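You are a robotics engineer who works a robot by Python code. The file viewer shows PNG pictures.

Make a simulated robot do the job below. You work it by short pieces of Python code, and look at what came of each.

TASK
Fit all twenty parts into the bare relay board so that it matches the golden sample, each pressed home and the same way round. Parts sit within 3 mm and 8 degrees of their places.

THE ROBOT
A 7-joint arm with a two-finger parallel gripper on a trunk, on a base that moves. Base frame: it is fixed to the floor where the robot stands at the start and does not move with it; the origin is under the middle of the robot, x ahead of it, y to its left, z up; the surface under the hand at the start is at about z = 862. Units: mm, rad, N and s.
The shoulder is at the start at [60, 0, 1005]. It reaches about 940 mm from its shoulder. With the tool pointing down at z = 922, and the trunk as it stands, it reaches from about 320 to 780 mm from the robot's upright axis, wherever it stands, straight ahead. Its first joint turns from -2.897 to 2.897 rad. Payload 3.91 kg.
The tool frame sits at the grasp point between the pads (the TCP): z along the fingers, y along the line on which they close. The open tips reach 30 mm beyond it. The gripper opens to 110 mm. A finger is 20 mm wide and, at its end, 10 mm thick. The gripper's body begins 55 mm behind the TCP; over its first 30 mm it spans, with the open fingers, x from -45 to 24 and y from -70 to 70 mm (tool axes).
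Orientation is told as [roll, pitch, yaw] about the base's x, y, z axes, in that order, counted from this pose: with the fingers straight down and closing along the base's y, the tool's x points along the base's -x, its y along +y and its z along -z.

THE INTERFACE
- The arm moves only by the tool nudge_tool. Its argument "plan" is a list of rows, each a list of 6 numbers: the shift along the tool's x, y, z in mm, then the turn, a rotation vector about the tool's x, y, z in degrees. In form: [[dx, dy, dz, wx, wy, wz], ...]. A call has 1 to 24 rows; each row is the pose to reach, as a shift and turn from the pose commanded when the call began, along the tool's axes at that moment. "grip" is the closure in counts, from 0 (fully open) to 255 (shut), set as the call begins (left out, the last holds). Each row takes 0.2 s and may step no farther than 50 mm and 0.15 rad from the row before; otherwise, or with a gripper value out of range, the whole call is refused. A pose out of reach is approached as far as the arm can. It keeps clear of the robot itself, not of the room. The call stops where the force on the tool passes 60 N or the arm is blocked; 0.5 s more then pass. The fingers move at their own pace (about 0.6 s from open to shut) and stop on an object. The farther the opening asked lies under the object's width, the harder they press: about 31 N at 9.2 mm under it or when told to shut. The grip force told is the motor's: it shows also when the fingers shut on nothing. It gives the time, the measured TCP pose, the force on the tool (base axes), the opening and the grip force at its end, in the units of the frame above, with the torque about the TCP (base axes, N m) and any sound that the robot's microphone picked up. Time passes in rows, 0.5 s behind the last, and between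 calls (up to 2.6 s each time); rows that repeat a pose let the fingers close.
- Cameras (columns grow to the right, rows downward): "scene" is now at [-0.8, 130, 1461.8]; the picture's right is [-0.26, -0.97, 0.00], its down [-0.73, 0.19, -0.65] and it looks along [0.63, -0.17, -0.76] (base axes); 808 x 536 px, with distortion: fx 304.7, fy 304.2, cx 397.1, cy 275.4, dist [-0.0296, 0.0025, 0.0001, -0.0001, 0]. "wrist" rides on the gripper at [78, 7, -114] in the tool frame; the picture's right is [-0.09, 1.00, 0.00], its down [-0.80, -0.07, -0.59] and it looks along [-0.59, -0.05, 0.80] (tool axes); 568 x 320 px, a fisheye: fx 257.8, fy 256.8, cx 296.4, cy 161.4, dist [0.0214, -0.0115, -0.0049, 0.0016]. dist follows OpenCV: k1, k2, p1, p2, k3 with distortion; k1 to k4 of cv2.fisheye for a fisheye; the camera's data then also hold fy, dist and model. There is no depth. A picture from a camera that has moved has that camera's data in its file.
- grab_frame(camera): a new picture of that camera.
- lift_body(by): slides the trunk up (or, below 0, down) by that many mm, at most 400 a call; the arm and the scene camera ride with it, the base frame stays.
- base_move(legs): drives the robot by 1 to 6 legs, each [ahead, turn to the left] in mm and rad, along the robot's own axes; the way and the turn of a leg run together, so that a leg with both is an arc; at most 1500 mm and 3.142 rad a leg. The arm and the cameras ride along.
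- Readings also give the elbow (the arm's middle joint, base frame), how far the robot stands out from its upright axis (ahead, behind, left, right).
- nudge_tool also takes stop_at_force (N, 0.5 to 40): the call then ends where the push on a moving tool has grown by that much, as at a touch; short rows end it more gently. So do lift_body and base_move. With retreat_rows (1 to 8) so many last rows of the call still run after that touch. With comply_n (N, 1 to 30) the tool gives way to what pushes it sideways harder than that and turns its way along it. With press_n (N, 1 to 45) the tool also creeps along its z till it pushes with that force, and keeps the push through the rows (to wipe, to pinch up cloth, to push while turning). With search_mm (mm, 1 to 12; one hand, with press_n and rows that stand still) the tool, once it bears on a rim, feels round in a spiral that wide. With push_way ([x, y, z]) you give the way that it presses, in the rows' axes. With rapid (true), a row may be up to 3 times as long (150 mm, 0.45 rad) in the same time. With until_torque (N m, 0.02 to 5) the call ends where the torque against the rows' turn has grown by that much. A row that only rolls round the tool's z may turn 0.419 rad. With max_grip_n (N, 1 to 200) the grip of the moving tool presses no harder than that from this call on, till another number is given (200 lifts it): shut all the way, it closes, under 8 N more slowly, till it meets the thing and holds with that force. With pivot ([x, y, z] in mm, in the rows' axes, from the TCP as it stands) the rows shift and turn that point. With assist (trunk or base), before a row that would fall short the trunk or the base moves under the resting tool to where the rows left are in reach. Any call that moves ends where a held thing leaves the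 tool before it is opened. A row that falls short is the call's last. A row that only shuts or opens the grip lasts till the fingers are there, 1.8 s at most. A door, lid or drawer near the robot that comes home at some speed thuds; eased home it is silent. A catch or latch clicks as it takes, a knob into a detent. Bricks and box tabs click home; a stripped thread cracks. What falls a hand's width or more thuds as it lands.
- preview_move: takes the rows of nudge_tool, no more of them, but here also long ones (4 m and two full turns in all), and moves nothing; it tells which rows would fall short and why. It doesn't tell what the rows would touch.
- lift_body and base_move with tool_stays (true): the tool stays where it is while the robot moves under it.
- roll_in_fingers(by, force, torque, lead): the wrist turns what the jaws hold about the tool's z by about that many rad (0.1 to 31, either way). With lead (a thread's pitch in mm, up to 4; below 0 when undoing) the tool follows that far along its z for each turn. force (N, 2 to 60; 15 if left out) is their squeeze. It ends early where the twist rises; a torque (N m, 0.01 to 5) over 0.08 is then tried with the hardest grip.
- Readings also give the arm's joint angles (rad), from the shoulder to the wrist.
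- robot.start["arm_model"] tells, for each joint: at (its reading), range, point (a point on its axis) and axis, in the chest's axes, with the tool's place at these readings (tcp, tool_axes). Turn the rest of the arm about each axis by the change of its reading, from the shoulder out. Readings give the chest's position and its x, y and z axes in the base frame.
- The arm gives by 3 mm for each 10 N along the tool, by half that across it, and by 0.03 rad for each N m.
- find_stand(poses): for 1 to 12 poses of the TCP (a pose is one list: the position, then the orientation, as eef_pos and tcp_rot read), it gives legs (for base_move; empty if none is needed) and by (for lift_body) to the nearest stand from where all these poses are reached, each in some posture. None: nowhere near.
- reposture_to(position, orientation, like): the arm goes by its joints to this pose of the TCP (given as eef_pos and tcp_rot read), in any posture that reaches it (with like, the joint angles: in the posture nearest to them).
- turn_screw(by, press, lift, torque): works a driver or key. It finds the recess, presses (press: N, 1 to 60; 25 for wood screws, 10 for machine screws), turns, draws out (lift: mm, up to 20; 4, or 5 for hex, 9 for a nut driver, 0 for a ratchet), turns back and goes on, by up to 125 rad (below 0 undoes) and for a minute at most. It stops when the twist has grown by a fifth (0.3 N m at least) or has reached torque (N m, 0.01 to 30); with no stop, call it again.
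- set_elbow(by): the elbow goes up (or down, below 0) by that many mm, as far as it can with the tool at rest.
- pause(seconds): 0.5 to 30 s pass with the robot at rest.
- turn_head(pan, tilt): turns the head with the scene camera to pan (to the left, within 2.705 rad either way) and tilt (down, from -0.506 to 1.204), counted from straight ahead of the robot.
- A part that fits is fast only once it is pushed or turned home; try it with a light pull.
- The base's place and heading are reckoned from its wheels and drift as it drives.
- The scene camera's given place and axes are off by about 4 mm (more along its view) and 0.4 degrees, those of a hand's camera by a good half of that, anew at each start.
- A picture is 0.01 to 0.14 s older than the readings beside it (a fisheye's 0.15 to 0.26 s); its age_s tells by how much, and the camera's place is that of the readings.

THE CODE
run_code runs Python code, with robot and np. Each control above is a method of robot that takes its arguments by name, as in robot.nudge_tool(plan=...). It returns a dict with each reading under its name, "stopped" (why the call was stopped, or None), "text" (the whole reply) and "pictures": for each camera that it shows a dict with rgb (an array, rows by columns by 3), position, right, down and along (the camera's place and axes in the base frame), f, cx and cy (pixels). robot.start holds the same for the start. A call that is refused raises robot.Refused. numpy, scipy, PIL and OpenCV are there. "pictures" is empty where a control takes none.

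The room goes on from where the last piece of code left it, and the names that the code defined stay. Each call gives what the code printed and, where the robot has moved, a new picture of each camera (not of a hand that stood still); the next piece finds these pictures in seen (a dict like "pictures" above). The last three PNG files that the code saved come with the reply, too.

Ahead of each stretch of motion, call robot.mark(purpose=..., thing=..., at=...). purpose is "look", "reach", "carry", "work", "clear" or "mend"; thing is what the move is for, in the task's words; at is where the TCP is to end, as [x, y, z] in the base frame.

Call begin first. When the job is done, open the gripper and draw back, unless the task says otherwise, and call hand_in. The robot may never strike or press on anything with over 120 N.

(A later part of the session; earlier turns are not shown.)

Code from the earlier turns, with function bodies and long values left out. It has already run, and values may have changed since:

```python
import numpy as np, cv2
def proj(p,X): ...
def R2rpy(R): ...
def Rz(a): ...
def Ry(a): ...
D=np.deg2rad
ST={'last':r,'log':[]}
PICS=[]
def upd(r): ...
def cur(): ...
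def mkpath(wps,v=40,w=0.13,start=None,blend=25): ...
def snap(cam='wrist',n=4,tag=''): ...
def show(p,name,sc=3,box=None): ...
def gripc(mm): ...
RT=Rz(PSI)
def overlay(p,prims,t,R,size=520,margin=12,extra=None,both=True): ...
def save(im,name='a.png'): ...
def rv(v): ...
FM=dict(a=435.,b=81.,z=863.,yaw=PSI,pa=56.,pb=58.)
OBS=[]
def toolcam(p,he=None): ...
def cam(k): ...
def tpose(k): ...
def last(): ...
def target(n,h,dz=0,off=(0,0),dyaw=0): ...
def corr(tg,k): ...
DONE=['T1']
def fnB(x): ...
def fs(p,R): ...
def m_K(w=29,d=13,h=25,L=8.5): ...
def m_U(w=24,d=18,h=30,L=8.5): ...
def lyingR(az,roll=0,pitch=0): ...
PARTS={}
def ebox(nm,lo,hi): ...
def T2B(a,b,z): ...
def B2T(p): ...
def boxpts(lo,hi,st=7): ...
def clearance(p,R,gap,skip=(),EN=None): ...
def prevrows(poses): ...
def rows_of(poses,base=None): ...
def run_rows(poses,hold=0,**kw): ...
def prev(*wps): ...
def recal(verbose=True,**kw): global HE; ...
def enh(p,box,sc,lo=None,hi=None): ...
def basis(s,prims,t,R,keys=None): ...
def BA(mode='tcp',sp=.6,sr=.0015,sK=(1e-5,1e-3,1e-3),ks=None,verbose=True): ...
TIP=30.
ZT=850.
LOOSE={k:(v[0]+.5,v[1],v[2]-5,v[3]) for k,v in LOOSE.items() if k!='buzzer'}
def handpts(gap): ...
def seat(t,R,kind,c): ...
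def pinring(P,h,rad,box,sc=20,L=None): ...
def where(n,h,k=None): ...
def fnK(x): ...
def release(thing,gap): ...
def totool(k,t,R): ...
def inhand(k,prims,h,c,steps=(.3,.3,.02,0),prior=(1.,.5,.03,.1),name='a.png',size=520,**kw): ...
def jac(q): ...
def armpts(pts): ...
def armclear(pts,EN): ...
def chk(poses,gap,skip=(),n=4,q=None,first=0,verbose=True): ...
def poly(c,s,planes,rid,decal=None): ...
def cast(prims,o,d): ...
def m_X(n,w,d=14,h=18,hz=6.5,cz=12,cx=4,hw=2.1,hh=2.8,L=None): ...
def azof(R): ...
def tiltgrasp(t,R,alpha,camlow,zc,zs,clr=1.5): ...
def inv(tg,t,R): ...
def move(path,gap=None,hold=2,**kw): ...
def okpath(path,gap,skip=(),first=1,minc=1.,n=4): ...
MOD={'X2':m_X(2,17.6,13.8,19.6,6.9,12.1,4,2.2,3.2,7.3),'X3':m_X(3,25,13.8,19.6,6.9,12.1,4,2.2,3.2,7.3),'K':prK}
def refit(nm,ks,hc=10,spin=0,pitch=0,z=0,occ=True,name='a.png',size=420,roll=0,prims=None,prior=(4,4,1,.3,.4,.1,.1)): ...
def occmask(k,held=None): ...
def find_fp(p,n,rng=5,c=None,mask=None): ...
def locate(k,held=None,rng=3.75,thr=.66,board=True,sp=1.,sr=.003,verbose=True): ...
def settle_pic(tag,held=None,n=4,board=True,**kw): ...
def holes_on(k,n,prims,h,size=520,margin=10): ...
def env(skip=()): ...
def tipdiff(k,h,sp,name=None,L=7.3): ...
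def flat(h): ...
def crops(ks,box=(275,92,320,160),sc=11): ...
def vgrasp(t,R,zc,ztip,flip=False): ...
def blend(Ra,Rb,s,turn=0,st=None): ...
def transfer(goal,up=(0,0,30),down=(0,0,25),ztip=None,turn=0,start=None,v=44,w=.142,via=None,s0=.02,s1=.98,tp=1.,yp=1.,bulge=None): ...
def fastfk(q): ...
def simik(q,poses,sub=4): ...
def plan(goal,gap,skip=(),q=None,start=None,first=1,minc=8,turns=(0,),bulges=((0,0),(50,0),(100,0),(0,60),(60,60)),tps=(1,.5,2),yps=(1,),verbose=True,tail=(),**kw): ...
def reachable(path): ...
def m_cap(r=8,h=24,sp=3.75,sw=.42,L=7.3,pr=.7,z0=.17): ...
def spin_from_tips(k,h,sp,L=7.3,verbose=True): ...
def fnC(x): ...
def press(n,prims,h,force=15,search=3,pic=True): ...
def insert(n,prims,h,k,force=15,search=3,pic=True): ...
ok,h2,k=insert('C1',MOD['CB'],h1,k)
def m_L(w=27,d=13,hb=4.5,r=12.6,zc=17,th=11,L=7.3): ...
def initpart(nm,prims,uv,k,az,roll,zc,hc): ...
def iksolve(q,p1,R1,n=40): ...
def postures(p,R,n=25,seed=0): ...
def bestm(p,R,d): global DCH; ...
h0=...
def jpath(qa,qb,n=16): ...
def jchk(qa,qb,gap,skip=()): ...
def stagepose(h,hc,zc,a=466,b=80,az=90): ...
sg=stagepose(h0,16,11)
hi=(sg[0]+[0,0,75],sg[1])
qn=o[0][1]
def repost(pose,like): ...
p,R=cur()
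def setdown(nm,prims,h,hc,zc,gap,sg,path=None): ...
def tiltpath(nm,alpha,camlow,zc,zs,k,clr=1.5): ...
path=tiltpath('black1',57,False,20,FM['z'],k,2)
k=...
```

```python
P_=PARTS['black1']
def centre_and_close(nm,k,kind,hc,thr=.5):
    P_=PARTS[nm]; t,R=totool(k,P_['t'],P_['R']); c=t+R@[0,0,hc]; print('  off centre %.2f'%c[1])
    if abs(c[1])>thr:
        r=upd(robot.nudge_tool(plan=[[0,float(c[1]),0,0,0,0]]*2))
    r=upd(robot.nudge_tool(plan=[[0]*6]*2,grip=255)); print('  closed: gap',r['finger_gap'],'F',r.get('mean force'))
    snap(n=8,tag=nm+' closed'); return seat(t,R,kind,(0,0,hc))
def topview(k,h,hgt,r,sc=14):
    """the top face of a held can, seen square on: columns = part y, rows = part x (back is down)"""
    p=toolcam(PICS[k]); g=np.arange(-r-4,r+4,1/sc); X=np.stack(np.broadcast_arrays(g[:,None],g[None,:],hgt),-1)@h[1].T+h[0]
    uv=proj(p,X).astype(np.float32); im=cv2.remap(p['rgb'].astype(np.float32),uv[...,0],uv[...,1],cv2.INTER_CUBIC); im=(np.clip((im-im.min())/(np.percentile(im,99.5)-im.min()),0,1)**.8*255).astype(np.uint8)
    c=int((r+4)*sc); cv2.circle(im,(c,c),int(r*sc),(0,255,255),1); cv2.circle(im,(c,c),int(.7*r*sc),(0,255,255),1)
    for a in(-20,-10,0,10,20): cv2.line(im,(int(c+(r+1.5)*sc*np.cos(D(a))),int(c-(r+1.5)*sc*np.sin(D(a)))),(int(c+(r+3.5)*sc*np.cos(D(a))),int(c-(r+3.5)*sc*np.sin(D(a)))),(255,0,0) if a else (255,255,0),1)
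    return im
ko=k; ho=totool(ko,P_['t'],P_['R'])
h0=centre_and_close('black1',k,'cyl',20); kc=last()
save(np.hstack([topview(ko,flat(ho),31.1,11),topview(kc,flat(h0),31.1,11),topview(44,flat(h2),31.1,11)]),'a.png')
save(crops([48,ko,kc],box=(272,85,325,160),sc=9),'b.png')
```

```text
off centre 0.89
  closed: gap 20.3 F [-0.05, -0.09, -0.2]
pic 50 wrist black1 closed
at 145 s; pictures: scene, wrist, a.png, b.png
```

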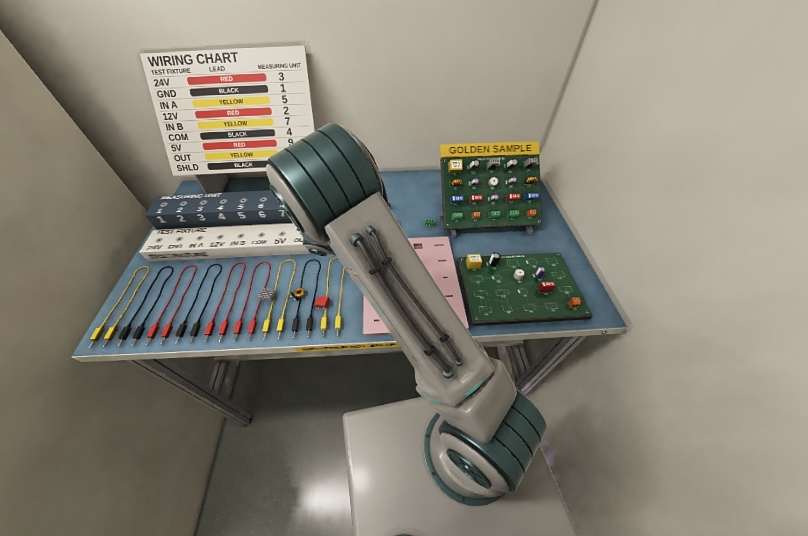

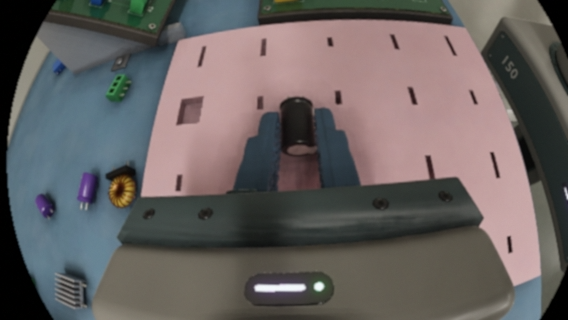

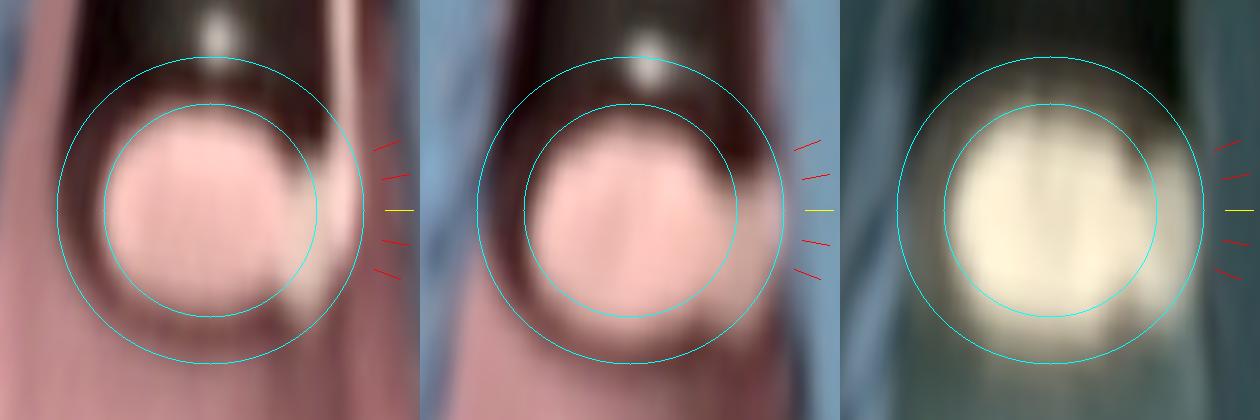

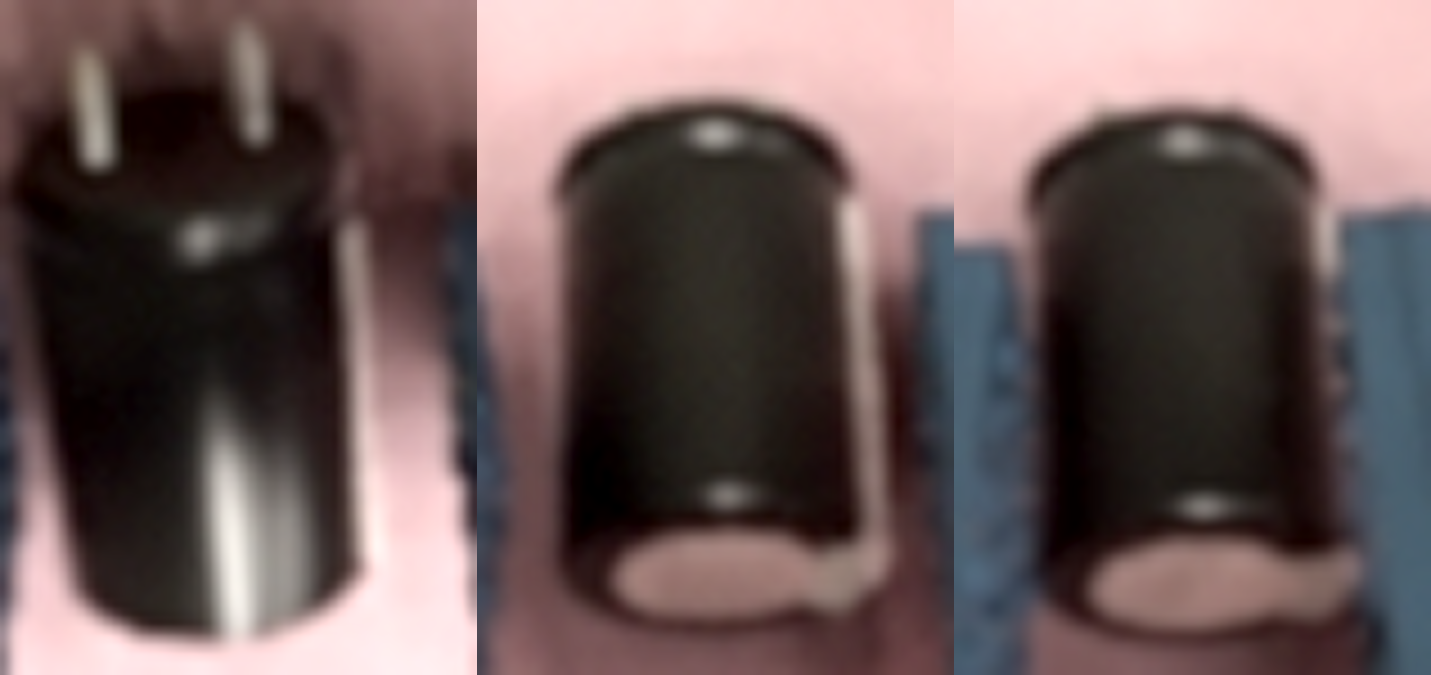

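```python
hf=flat(h0); hf=(hf[0],hf[1]@Rz(D(-8.5)))
h1=inhand(kc,MOD['CB'],hf,(0,0,20),steps=(.3,.3,0,0),prior=(1,.5,.02,.1),name=None)
def carry(n,prims,h,thing,gap,ztip=935,dz=11,up=(0,0,28),down=(0,0,28),**kw):
    tg=target(n,h,dz); print('seated clearance',[c for c in clearance(*target(n,h,0),gap) if c[2]!='table'][:3])
    path=plan(tg,gap,up=up,down=down,ztip=ztip,tail=[target(n,h,0)],**kw)
    if plan.c>3 and chk.mar>.03 and reachable(path):
        robot.mark(purpose='carry',thing=thing+' '+n,at=list(target(n,h,0)[0]))
        move(path); k=settle_pic(n+' over holes',(prims,h),n=6); where(n,h,k); return k
    print('NOT MOVED')
k=carry('C2',MOD['CB'],h1,'black capacitor',21)
if k: save(holes_on(k,'C2',MOD['CB'],h1),'a.png')
```

```text
in hand: dx -1.04 dz 0.56 pitch 0.0 spin 0.0 sd [0.094 0.188] [0. 0.] cost 30 t [ 6.224  0.    41.757]
seated clearance [(7.9, 'finger', 'board'), (13.5, 'finger', 'C4'), (22.4, 'finger', 'B1')]
plan: turn 0 bulge (0, 0) tp 1 yp 1 score 3.7
clear 17 rows [(18.9, 'finger', 'board', 16), (19.1, 'finger', 'C4', 16), (30.0, 'finger', 'B1', 16), (35.4, 'finger', 'table', 16)] arm [(87.4, 'arm', 'rightwall', 15)] 
   q end [ 0.655  0.336 -0.261  2.207  1.21   0.558 -1.938] min margin 0.36 (j4) elbow [ 179. -105. 1353.] max dq 0.24
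t 148.6 pos [415.2, -301.2, 915.5] rot [-0.002, -0.568, 0.011] F [-0.28, -0.39, -0.09] T [0.0, -0.01, -0.04] gap 20.3 gf 31.0 stop None
   q [0.658, 0.337, -0.264, 2.208, 1.21, 0.56, -1.948] elbow [181.4, -105.7, 1351.2]
   >> joints allow a turn about the tool's z of: [5.061, -1.047]
pic 51 wrist C2 over holes
pnp 51 12 [ 0.074 -0.122 -0.72 ] [ 1.034 -2.993 -0.592] rms 0.21 | slots 5 U1(0.2,0.0) U2(0.1,0.3) L1(-0.1,-0.1) C3(0.1,-0.2) L2(-0.1,-0.1) K1(-0.1,0.1) K2(0.2,0.3)
C2 base at [-0.006 -0.871  9.719] pin tips [ 0.003 -0.874  2.119] rot deg [-0.029 -0.067  0.253]
at 149 s; pictures: scene, wrist, a.png
```

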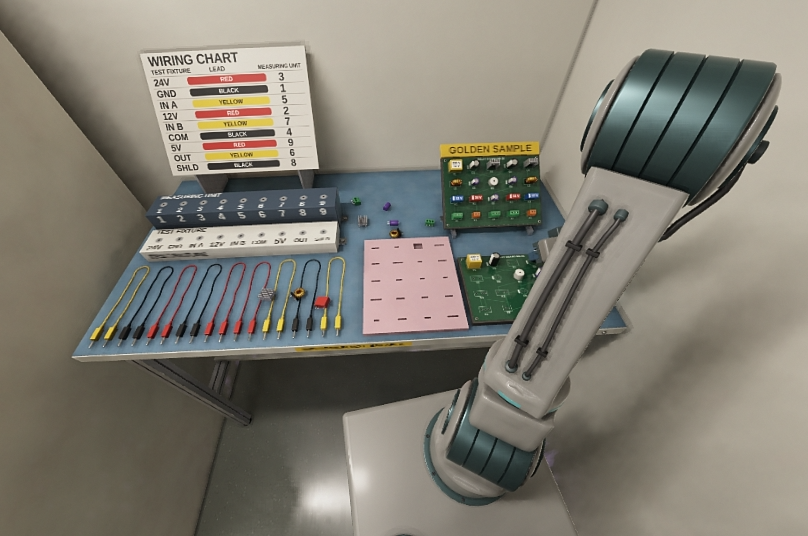

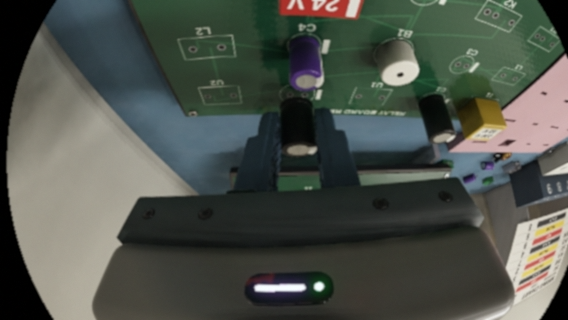

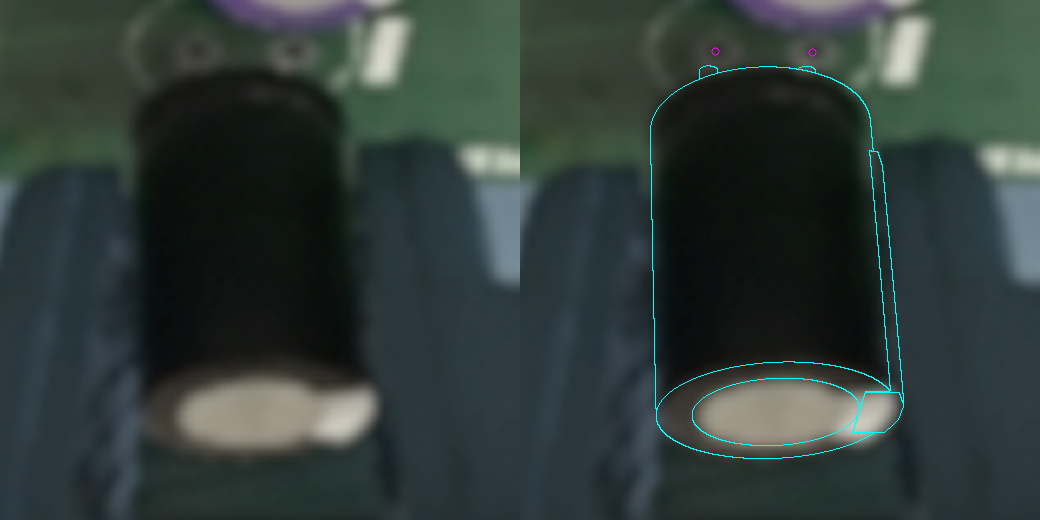

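```python
ok,h2,k=insert('C2',MOD['CB'],h1,k)
if ok: DONE.append('C2')
P_=PARTS['red1']; print(B2T(P_['t']),(RT.T@P_['R']))
for al in(45,50,55):
    t,R=P_['t'],P_['R']; Rg=R@Ry(np.pi/2)@Ry(0)
    g=tiltgrasp(t,R,al,False,16,ZT,5); print(al,clearance(*g,36,('red1','leads'))[:4],[ (round(o[0],2),o[1].round(1)) for o in postures(*g,20)[:1]])
```

```text
C2 base at [-0.006 -0.871  9.719] pin tips [ 0.003 -0.874  2.119] rot deg [-0.029 -0.067  0.253]
  lowered: [3.2, -0.9, -0.3] stopped in row 5: 
pic 52 wrist C2 touch
C2 base at [1.013 0.614 6.418] pin tips [ 1.014  0.608 -1.182] rot deg [-0.046 -0.007 -0.095]
  press 4.4 s F [1.24, 0.25, 7.42] gap 20.3 ['the tool went since the first touch: [0.2, -1.0, -5.8]', 'heard: snap'] stopped in row 5: it sank and bears again, or is held from two sides; the commanded pose is now the measured one
pic 53 wrist C2 pressed
C2 base at [1.12  0.454 0.005] pin tips [ 1.174  0.513 -7.595] rot deg [ 0.437 -0.407  0.883]
[373.407 298.63  859.666] [[ 0.06  -0.268  0.962]
 [ 0.284 -0.919 -0.274]
 [ 0.957  0.289  0.021]]
45 [(5.0, 'finger', 'table'), (9.0, 'finger', 'toroid2'), (28.4, 'body', 'foam'), (40.4, 'body', 'table')] [(np.float64(0.74), array([ 0.2,  0.9,  0.8,  1.7, -0. ,  1.3,  1. ]))]
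50 [(5.0, 'finger', 'table'), (9.0, 'finger', 'toroid2'), (20.9, 'body', 'foam'), (32.8, 'body', 'table')] [(np.float64(0.68), array([0.2, 1. , 0.8, 1.6, 0. , 1.3, 0.9]))]
55 [(5.0, 'finger', 'table'), (9.1, 'finger', 'toroid2'), (13.2, 'body', 'foam'), (22.3, 'wrist', 'unit')] [(np.float64(0.62), array([ 0.3,  1.1,  0.9,  1.6, -0. ,  1.4,  1. ]))]
at 155 s; pictures: scene, wrist, a.png
```

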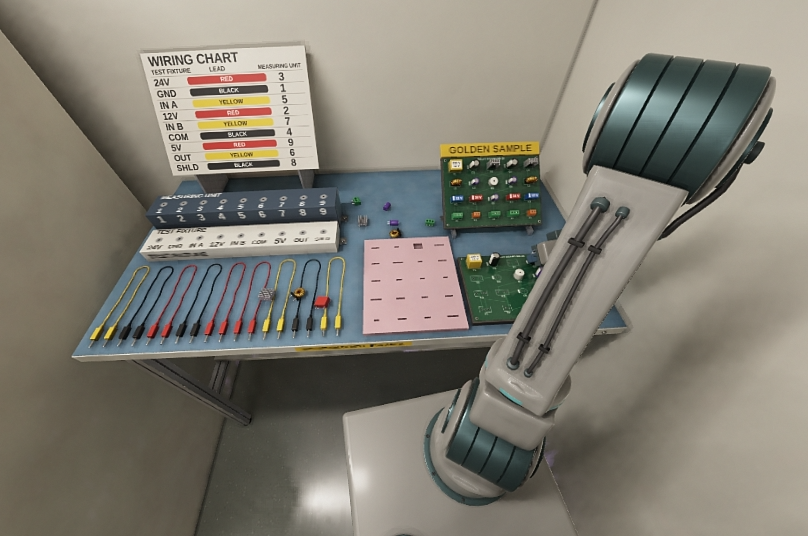

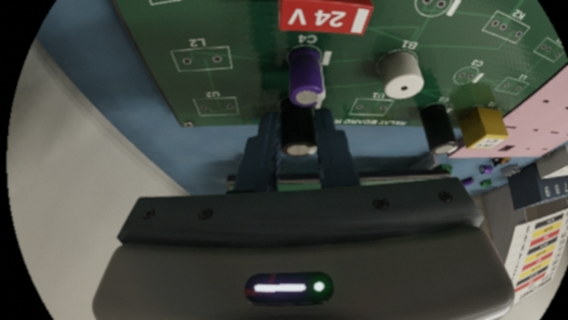

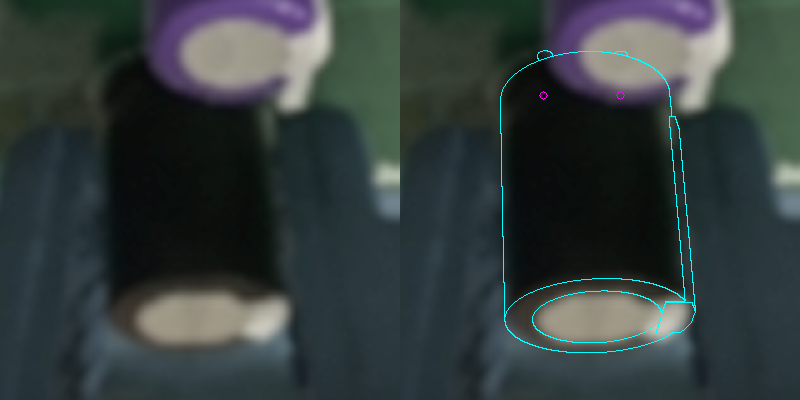

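```python
def flatgrasp(t,R,zc,xt,camtop=False):
    """fingers square to the part's upper face, tips at xt from its middle plane"""
    up=R[:,0]*np.sign(R[2,0]); z=-up; x=R[:,2]*(1 if camtop else -1); Rg=np.c_[x,np.cross(z,x),z]
    return t+R[:,2]*zc+up*xt-z*TIP,Rg
def goto_pick(nm,g,gap,thing,prev_thing,prev_gap,hover=32,ztip=935,turns=(0,),skip=(),**kw):
    pre=(g[0]-g[1][:,2]*hover,g[1]); p,Rc=cur()
    path=plan(pre,max(gap,prev_gap),(nm,)+tuple(skip),up=-Rc[:,2]*8+[0,0,28],down=(0,0,10),ztip=ztip,turns=turns,tail=[g],**kw)
    if plan.c>3 and chk.mar>.03 and reachable(path):
        release(prev_thing,prev_gap); robot.mark(purpose='reach',thing=thing,at=list(g[0]))
        if abs(gap-prev_gap)>=3 and gap<=prev_gap+8: move(path,gap=gap)
        else: move(path)
        return settle_pic(nm+' pre',board=False)
    print('NOT MOVED')
g=flatgrasp(P_['t'],P_['R'],12,1.)
k=goto_pick('red1',g,36,'red relay','black capacitor C2',30)
if k:
    show(PICS[k],'b.png',2); refit('red1',[k,10,9],12,spin=.04,pitch=.03,z=.3,name='a.png',size=330)
```

```text
plan: turn 0 bulge (100, 0) tp 1 yp 1 score 4.6
clear 16 rows [(15.3, 'finger', 'toroid2', 15), (16.3, 'finger', 'C2', 1), (22.8, 'finger', 'C1', 2), (24.1, 'finger', 'leads', 15)] arm [(123.3, 'arm', 'rightwall', 1)] 
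   q end [-1.132  0.571 -0.605  1.804  0.152  1.097  0.9  ] min margin 0.36 (j4) elbow [ 176.  200. 1309.] max dq 0.38
released: gap 30.5 F [-0.3, 0.1, 0.4] []
t 159.0 pos [426.6, 256.1, 917.9] rot [-0.295, -0.025, -0.419] F [-0.35, 0.19, -0.26] T [0.0, 0.01, -0.02] gap 35.5 gf 0.0 stop None
   q [-1.122, 0.562, -0.581, 1.819, 0.134, 1.082, 0.922] elbow [175.5, 197.0, 1310.4]
   >> joints allow a turn about the tool's z of: [2.967, -5.061]
pic 54 wrist red1 pre
pnp 54 11 [-0.74   0.235  0.241] [-0.799  0.375  0.679] rms 0.19 | slots 11 
red1 moved [0.316 0.141 0.104] az -0.1 spin 1.4 pitch -0.8 roll 0.0 sd [0.1 0.3 0.3 0. ] cost 56 | c [385.2 295.5 860. ] az -16.0 y axis up 15.4 back up
at 159 s; pictures: scene, wrist, b.png, a.png
```

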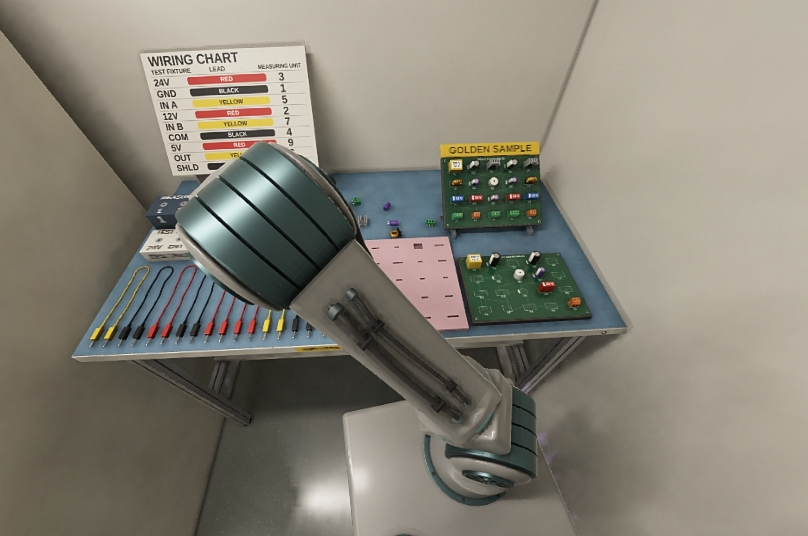

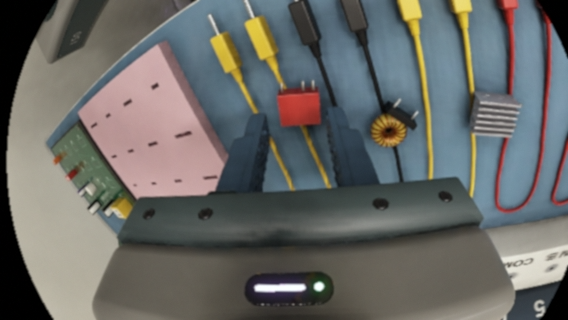

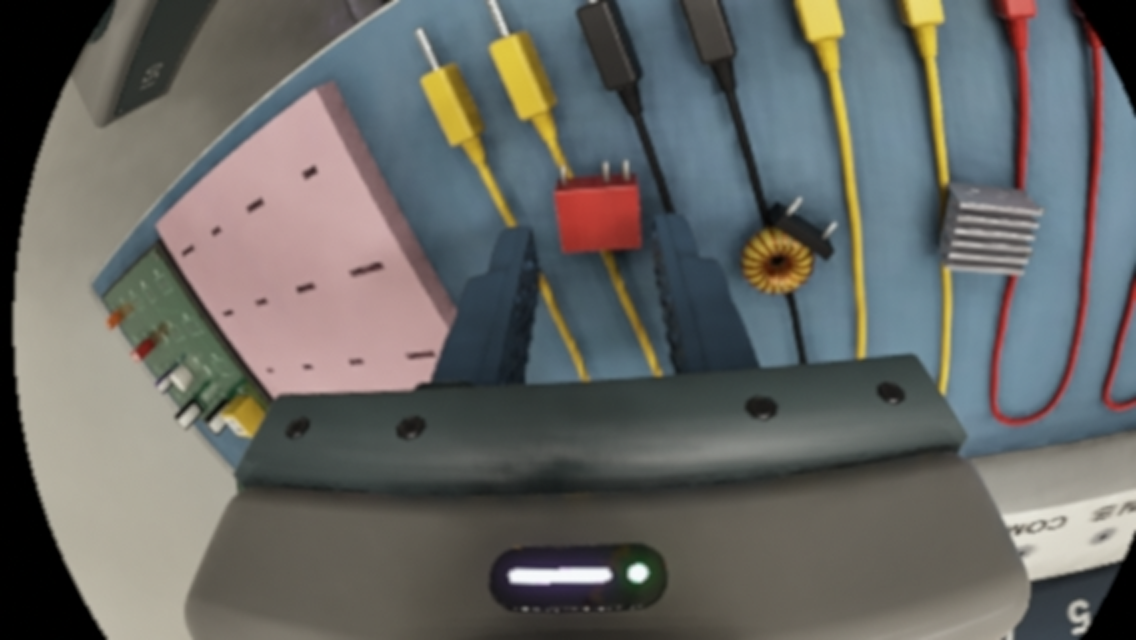

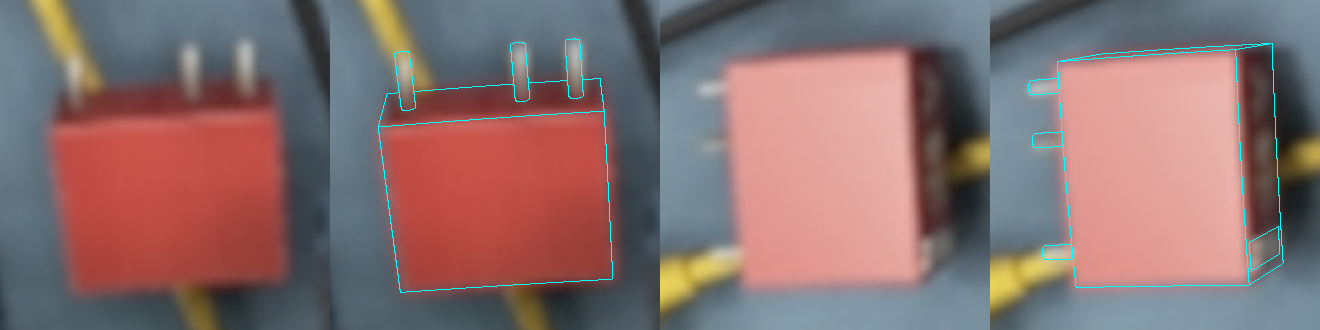

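```python
import inspect
show(PICS[54],'a.png',sc=2)
P_=PARTS['red1']; t,R=P_['t'],P_['R']
save(overlay(cam(54),P_['prims'],t,R,size=520,margin=25),'b.png')
g=flatgrasp(t,R,12,1)
print(g[0],R2rpy(g[1]),cur()[0],R2rpy(cur()[1]))
print(totool(54,t,R))
print(clearance(*g,35.5,('red1','leads'))[:5])
print(B2T(g[0]+g[1]@[0,17.75,30]),B2T(g[0]+g[1]@[0,-17.75,30]),B2T(g[0]+g[1]@[0,27.75,30]),B2T(g[0]+g[1]@[0,-27.75,30]))
print(seen.keys())
```

```text
[424.63  247.687 889.886] [-0.27  -0.034 -0.416] [426.6 256.1 917.9] [-0.295 -0.025 -0.419]
(array([10.022,  1.047, 60.628]), array([[ 0.01 ,  0.001, -1.   ],
       [-0.026, -1.   , -0.001],
       [-1.   ,  0.026, -0.01 ]]))
[(3.2, 'finger', 'table'), (5.6, 'finger', 'toroid2'), (53.3, 'body', 'hs2'), (57.2, 'body', 'toroid2'), (64.4, 'finger', 'hs2')]
[390.138 312.197 856.263] [380.421 279.386 865.71 ] [392.876 321.44  853.602] [377.684 270.143 868.371]
dict_keys(['scene', 'wrist'])
at 159 s; pictures: a.png, b.png
```

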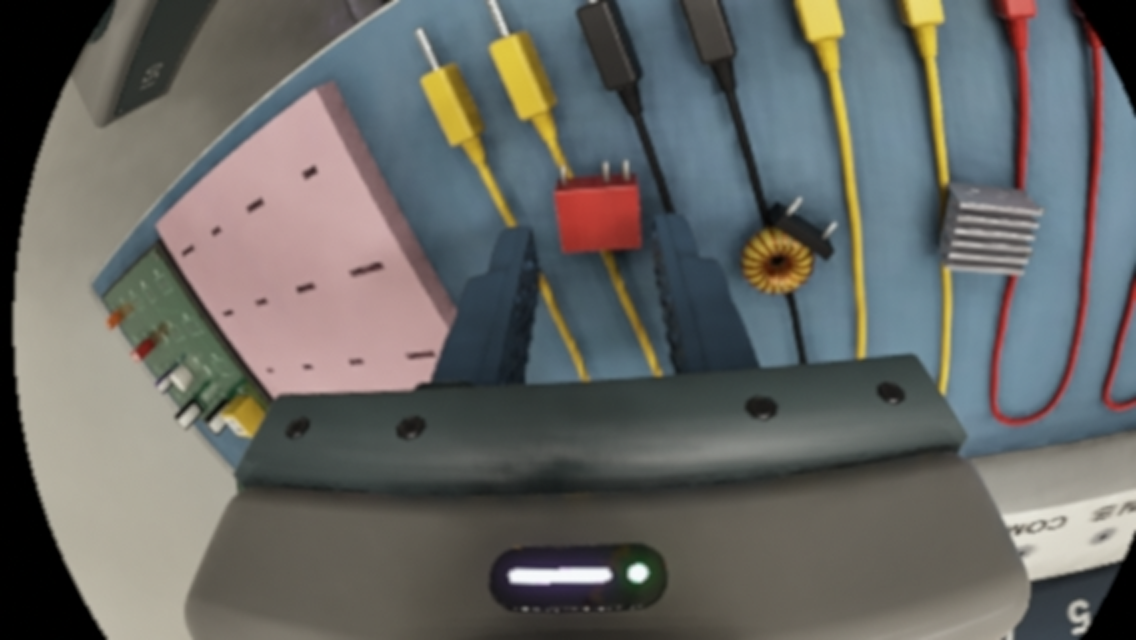

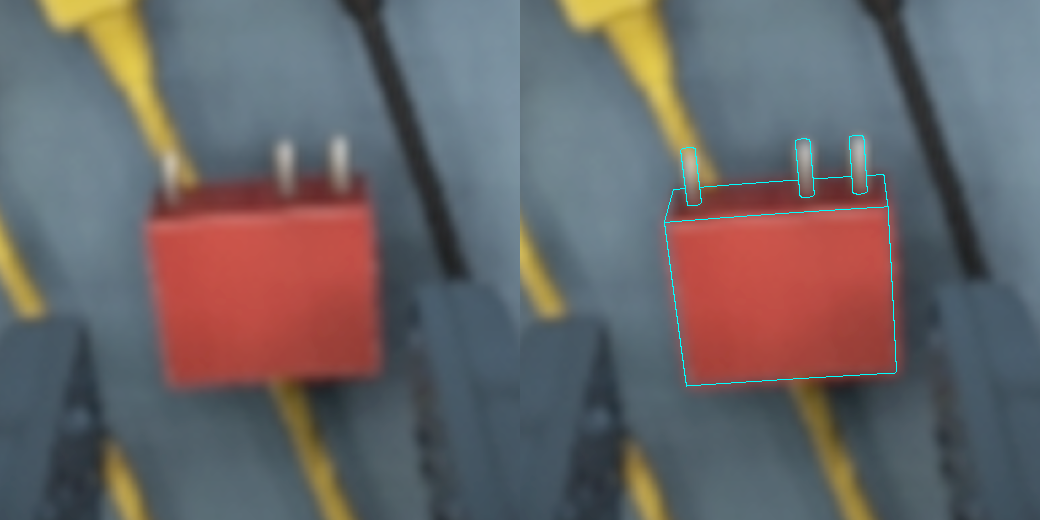

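```python
g=flatgrasp(t,R,12,1.0); gc=corr(g,54)
robot.mark(purpose='reach',thing='red relay',at=list(g[0]))
r=move(mkpath([gc],v=14),hold=2,stop_at_force=4)
k=settle_pic('red1 at',board=False)
print(totool(k,t,R))
save(overlay(cam(k),P_['prims'],t,R,size=520,margin=25),'b.png')
```

```text
t 160.8 pos [426.4, 247.7, 890.7] rot [-0.271, -0.031, -0.418] F [0.07, -0.08, 0.38] T [-0.02, -0.03, 0.02] gap 35.5 gf 0.2 stop None
   q [-1.098, 0.585, -0.565, 1.873, 0.155, 0.984, 0.899] elbow [182.8, 200.6, 1306.7]
   >> joints allow a turn about the tool's z of: [2.967, -5.061]
pic 55 wrist red1 at
pnp 55 9 [-0.042 -0.167 -0.161] [0.294 0.097 0.295] rms 0.13 | slots 9 
(array([13.545, -0.342, 31.775]), array([[ 0.004, -0.   , -1.   ],
       [-0.001, -1.   ,  0.   ],
       [-1.   ,  0.001, -0.004]]))
at 161 s; pictures: scene, wrist, b.png
```

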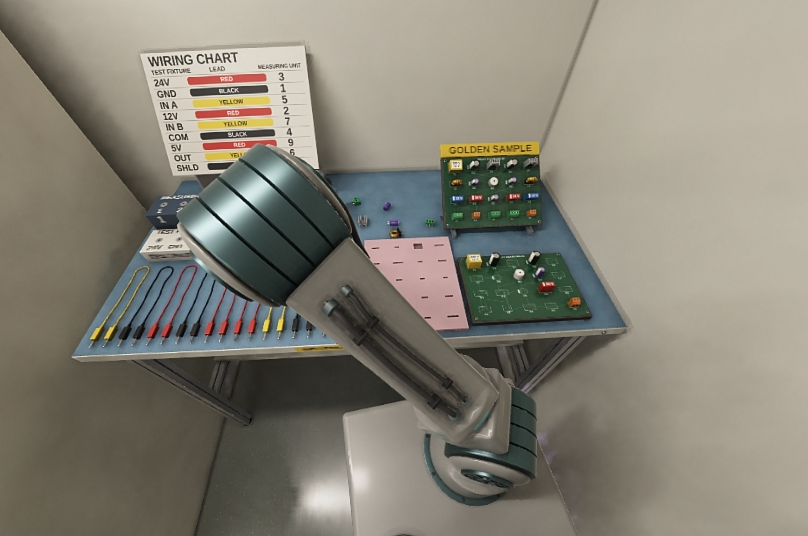

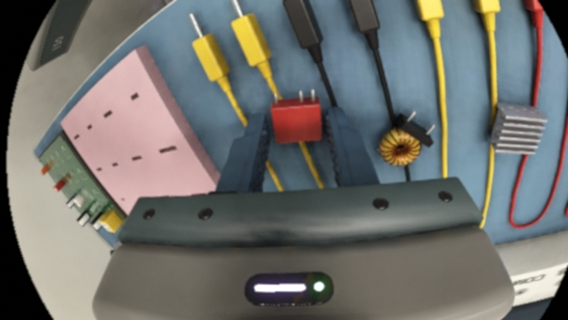

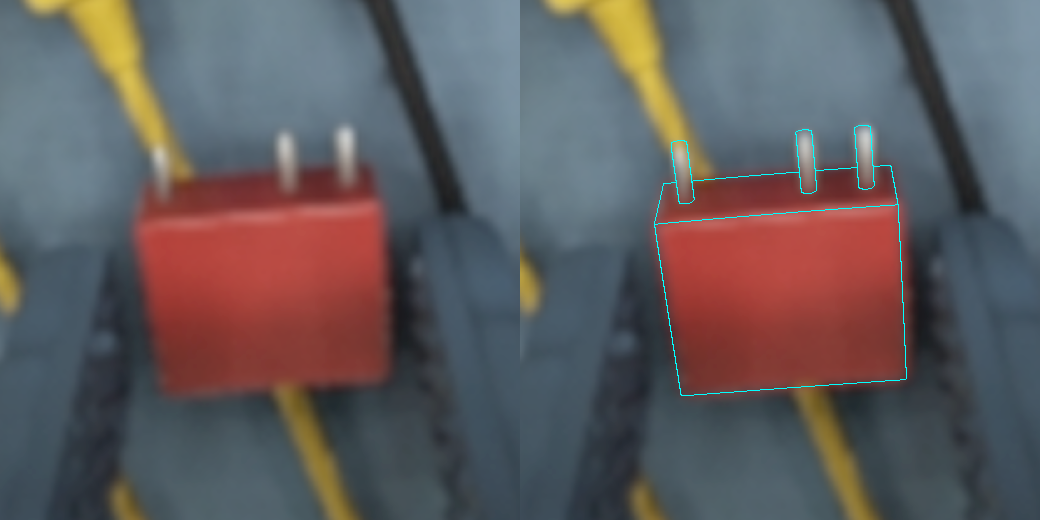

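```python
h0=centre_and_close('red1',k,'box',12)
kc=last(); prims=P_['prims']
h=inhand(kc,prims,h0,(0,0,12),name='a.png')
print(h)
LOOSE.pop('red1')
sg=stagepose(h,12,6.3,466,150,-90)
print(sg[0],R2rpy(sg[1]))
path=plan((sg[0]+[0,0,3],sg[1]),28,('red1',),up=(0,0,22),down=(0,0,14),ztip=895,turns=(-1,))
```

```text
off centre -0.34
  closed: gap 27.8 F [-0.16, 0.2, 0.34]
pic 56 wrist red1 closed
in hand: dx -0.22 dz 0.04 pitch 1.3 spin 0.0 sd [0.145 0.281] [0.726 0.   ] cost 50 t [13.32  -0.    31.534]
(array([13.32 , -0.   , 31.534]), array([[-0.019, -0.   , -1.   ],
       [-0.   , -1.   ,  0.   ],
       [-1.   ,  0.   ,  0.019]]))
[482.022  83.16  900.39 ] [ 0.     0.    -1.709]
plan: turn -1 bulge (0, 0) tp 1 yp 1 score 1.8
clear 11 rows [(11.1, 'finger', 'foam', 10), (23.4, 'finger', 'table', 10), (25.4, 'finger', 'leads', 1), (32.1, 'finger', 'toroid2', 1)] arm [(186.1, 'arm', 'foam', 10)] 
   q end [-0.882  0.508 -0.847  2.052  0.528  0.809  1.428] min margin 0.51 (j4) elbow [ 212.  141. 1326.] max dq 0.06
at 162 s; pictures: scene, wrist, a.png
```

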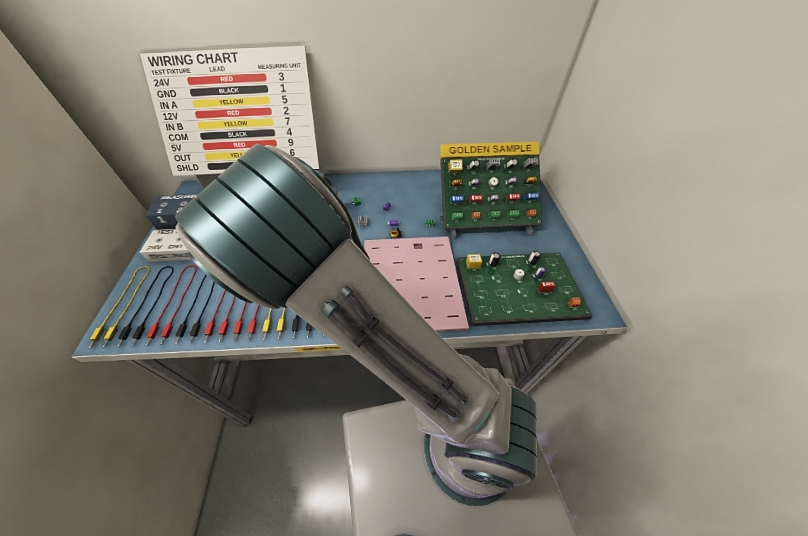

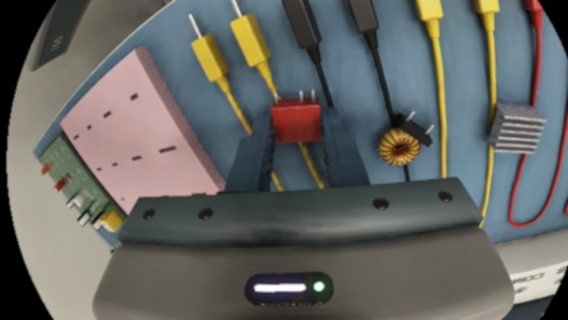

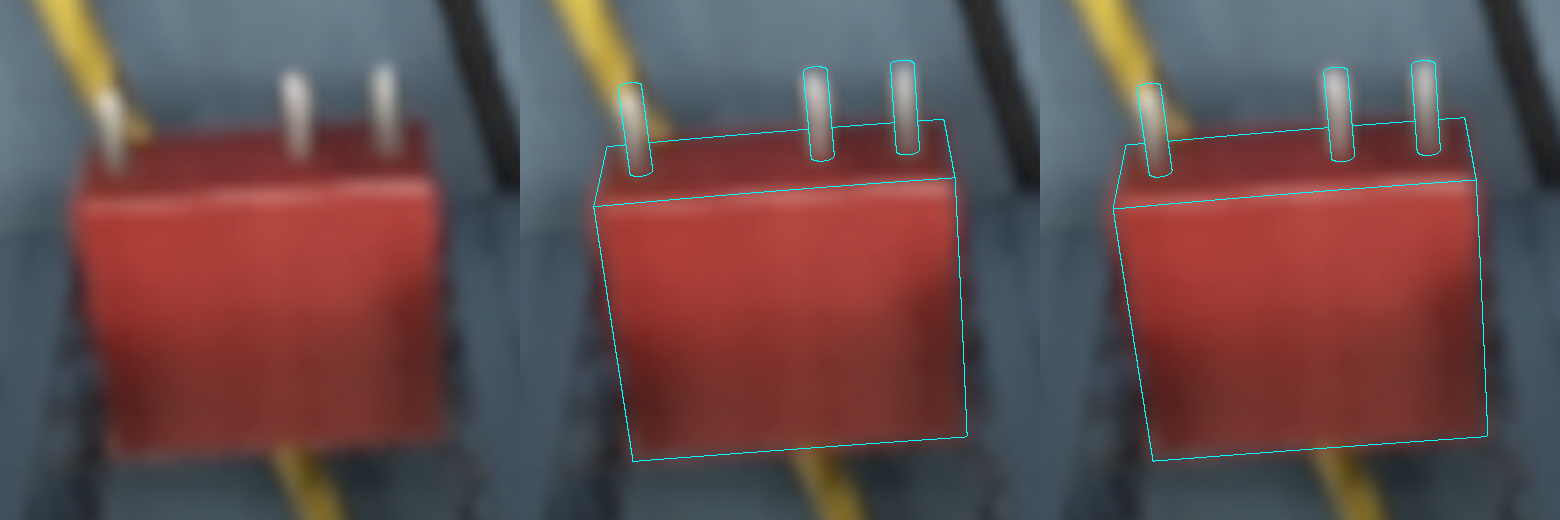

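```python
def simchain(nm,n,prims,h,hc,zc0,sg,q,alpha,camlow,zc,gap,gopen,turns=(0,),**kw):
    t=sg[0]+sg[1]@h[0]; R=sg[1]@h[1]
    tp=[tiltgrasp(t,R,alpha*s,camlow,hc+(zc-hc)*s,FM['z'],1.5) for s in np.linspace(0,1,9)]
    print('tilt:'); chk(tp,gopen,(nm,),q=q); q2=chk.q
    h2=inv(tp[-1],t,R); print('h2',h2[0].round(1))
    tg=target(n,h2,11); print('seated',[c for c in clearance(*target(n,h2,0),gap) if c[2]!='table'][:3], 'open',[c for c in clearance(*target(n,h2,0),gap+8) if c[2]!='table'][:2])
    pa=plan(tg,gap,(nm,),q=q2,start=tp[-1],up=(0,0,28),down=(0,0,28),ztip=935,turns=turns,tail=[target(n,h2,0)],**kw)
    print(fs(*target(n,h2,0))[:150])
    return tp,pa,h2
q1=chk.q.copy()
_=simchain('red1','K2',prims,h,12,6.3,sg,q1,57,False,16,28,36,turns=(-1,))
```

```text
tilt:
clear 9 rows [(1.5, 'finger', 'foam', 0), (13.8, 'finger', 'table', 0), (18.4, 'body', 'foam', 8), (30.8, 'body', 'table', 8)] arm [(51.5, 'arm', 'T1', 8)] 
   q end [-0.099  0.616 -0.436  2.16   1.335  1.312  0.391] min margin 0.40 (j4) elbow [ 306.    8. 1297.] max dq 0.16
h2 [ 2.9 -0.  40.7]
seated [(4.9, 'finger', 'board'), (16.0, 'finger', 'B1'), (36.7, 'body', 'C1')] open [(4.9, 'finger', 'board'), (13.9, 'finger', 'B1')]
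plan: turn -1 bulge (100, 0) tp 1 yp 1 score 3.8
clear 18 rows [(15.9, 'finger', 'board', 17), (24.1, 'finger', 'B1', 17), (27.3, 'finger', 'C1', 14), (32.4, 'finger', 'table', 17)] arm [(112.6, 'arm', 'T1', 1)] 
   q end [-0.357  0.841 -1.117  1.905  0.396  1.377  2.303] min margin 0.39 (j4) elbow [ 346.   71. 1247.] max dq 0.18
legs: [] by: 0.0
at 162 s; pictures: scene, wrist
```

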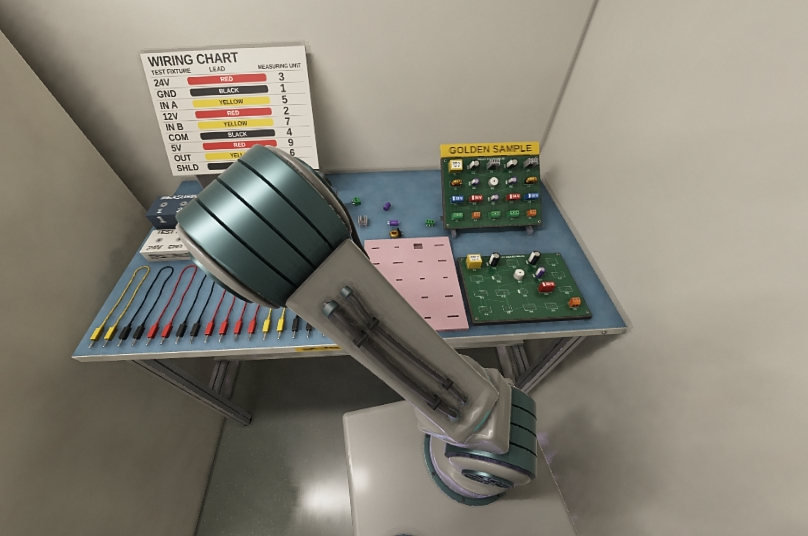

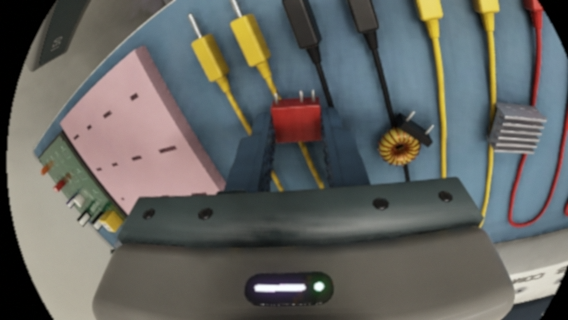

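```python
if reachable(path):
    robot.mark(purpose='carry',thing='red relay (to the foam, to regrip)',at=list(sg[0]))
    k=setdown('red1',prims,h,12,6.3,36,sg,path)
    refit('red1',[k],hc=12,name='a.png')
```

```text
down to [482.8, 81.5, 900.4] planned [482.   83.2 900.4] [-0.2, 0.3, 0.8] stopped in row 4: 
pic 57 wrist red1 laid
pnp 57 6 [ 0.133 -0.112  0.274] [0.096 0.864 0.811] rms 0.89 | slots 6 
  centre height over foam 6.5
red1 moved [-0.219 -0.335  0.   ] az -0.2 spin 0.0 pitch 0.0 roll 0.0 sd [0.3 0.  0.  0. ] cost 74 | c [466.9 148.3 868.6] az -89.9 y axis up 0.3 back up
at 166 s; pictures: scene, wrist, a.png
```

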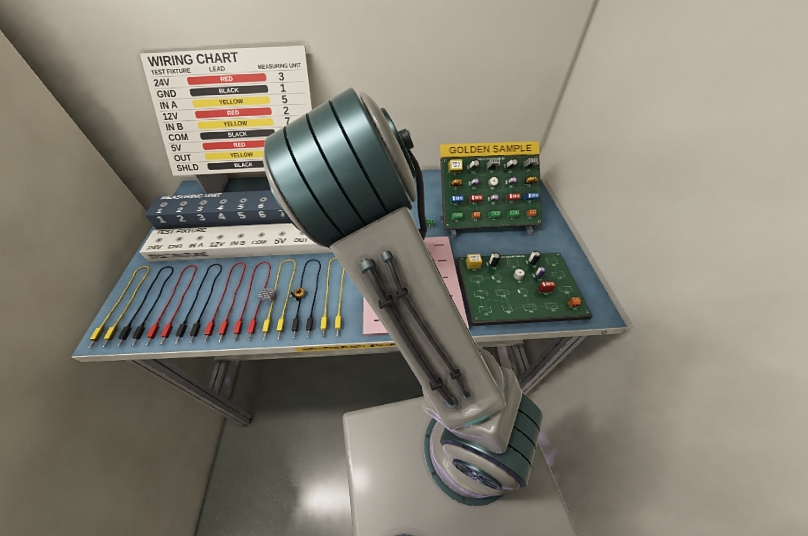

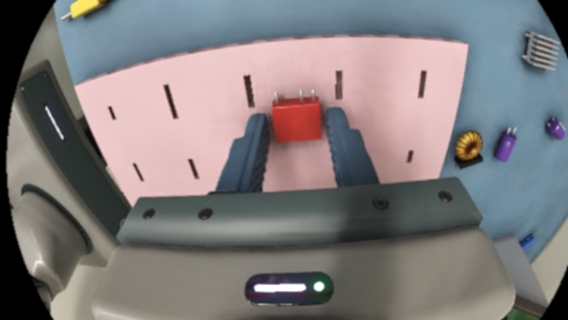

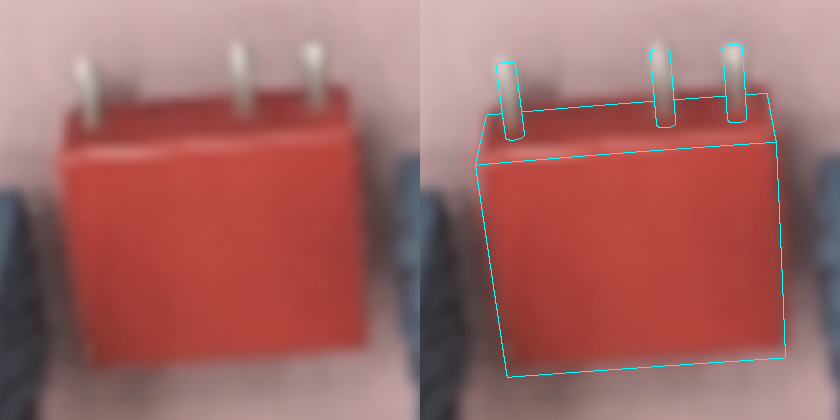

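```python
for o in OBS:
    if o[0]==57: print(o)
show(PICS[57],'a.png',sc=2)
```

```text
(57, 'f', (0, 0), array([421.93 ,  83.527]))
(57, 'f', (0, 1), array([407.889, 158.962]))
(57, 'f', (3, 0), array([170.211, 101.039]))
(57, 'f', (3, 1), array([193.062, 168.271]))
(57, 'f', (4, 0), array([111.529, 112.49 ]))
(57, 'f', (4, 1), array([137.867, 171.728]))
at 166 s; pictures: a.png
```

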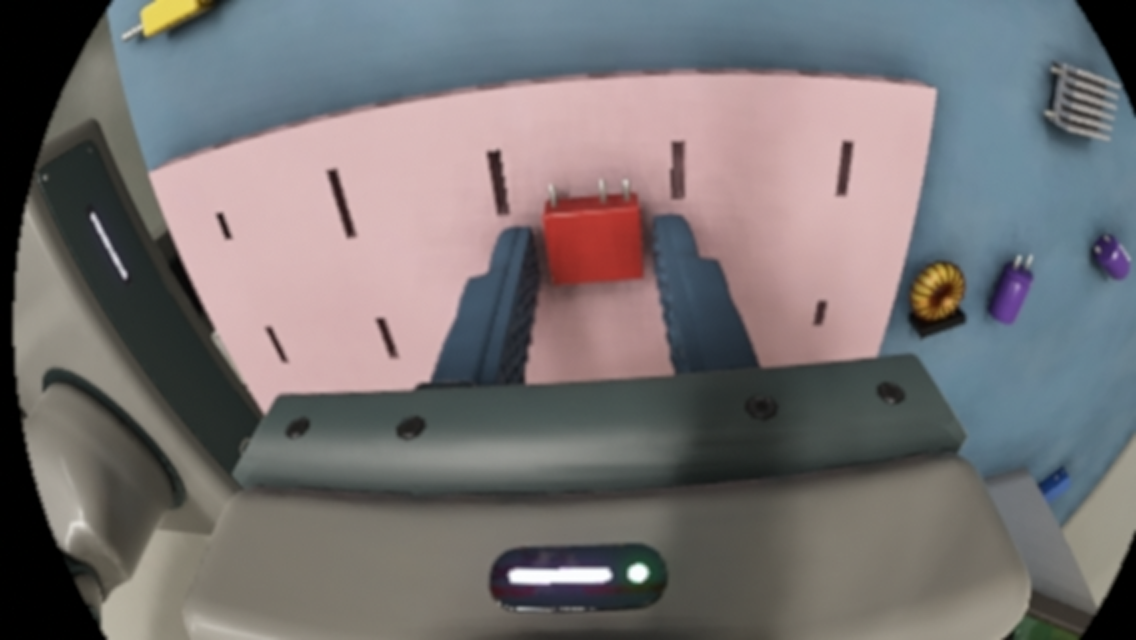

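```python
tp=tiltpath('red1',57,False,17,FM['z'],57)
c=chk(tp,36,('red1',))
if chk.mar>.03 and reachable(tp):
    robot.mark(purpose='reach',thing='red relay (regrip for insertion)',at=list(tp[-1][0]))
    move(tp); k=settle_pic('red1 tilted',board=False)
    refit('red1',[57,k],hc=12,name='a.png')
    print(totool(k,PARTS['red1']['t'],PARTS['red1']['R']))
```

```text
clear 9 rows [(1.2, 'finger', 'foam', 8), (13.5, 'finger', 'table', 8), (18.1, 'body', 'foam', 8), (30.4, 'body', 'table', 8)] arm [(50.8, 'arm', 'T1', 8)] 
   q end [-0.102  0.621 -0.446  2.155  1.332  1.321  0.389] min margin 0.40 (j4) elbow [ 307.    8. 1295.] max dq 0.15
t 168.4 pos [479.8, 60.2, 889.1] rot [0.001, 0.99, -1.713] F [-0.4, 0.68, 0.08] T [0.02, 0.01, 0.01] gap 35.6 gf 0.1 stop None
   q [-0.084, 0.609, -0.424, 2.164, 1.326, 1.3, 0.393] elbow [306.2, 4.9, 1300.8]
   >> joints allow a turn about the tool's z of: [2.618, -3.491]
pic 58 wrist red1 tilted
pnp 58 4 [-0.466 -1.751 -0.713] [-0.42   0.513 -0.165] rms 0.15 | slots 4 
red1 moved [0.249 1.212 0.   ] az 0.4 spin 0.0 pitch 0.0 roll 0.0 sd [0.2 0.  0.  0. ] cost 62 | c [467.  149.5 868.6] az -89.5 y axis up 0.3 back up
(array([ 4.19 , -0.07 , 42.371]), array([[ 0.836, -0.004, -0.549],
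       [ 0.005, -1.   ,  0.014],
       [-0.549, -0.015, -0.836]]))
at 168 s; pictures: scene, wrist, a.png
```

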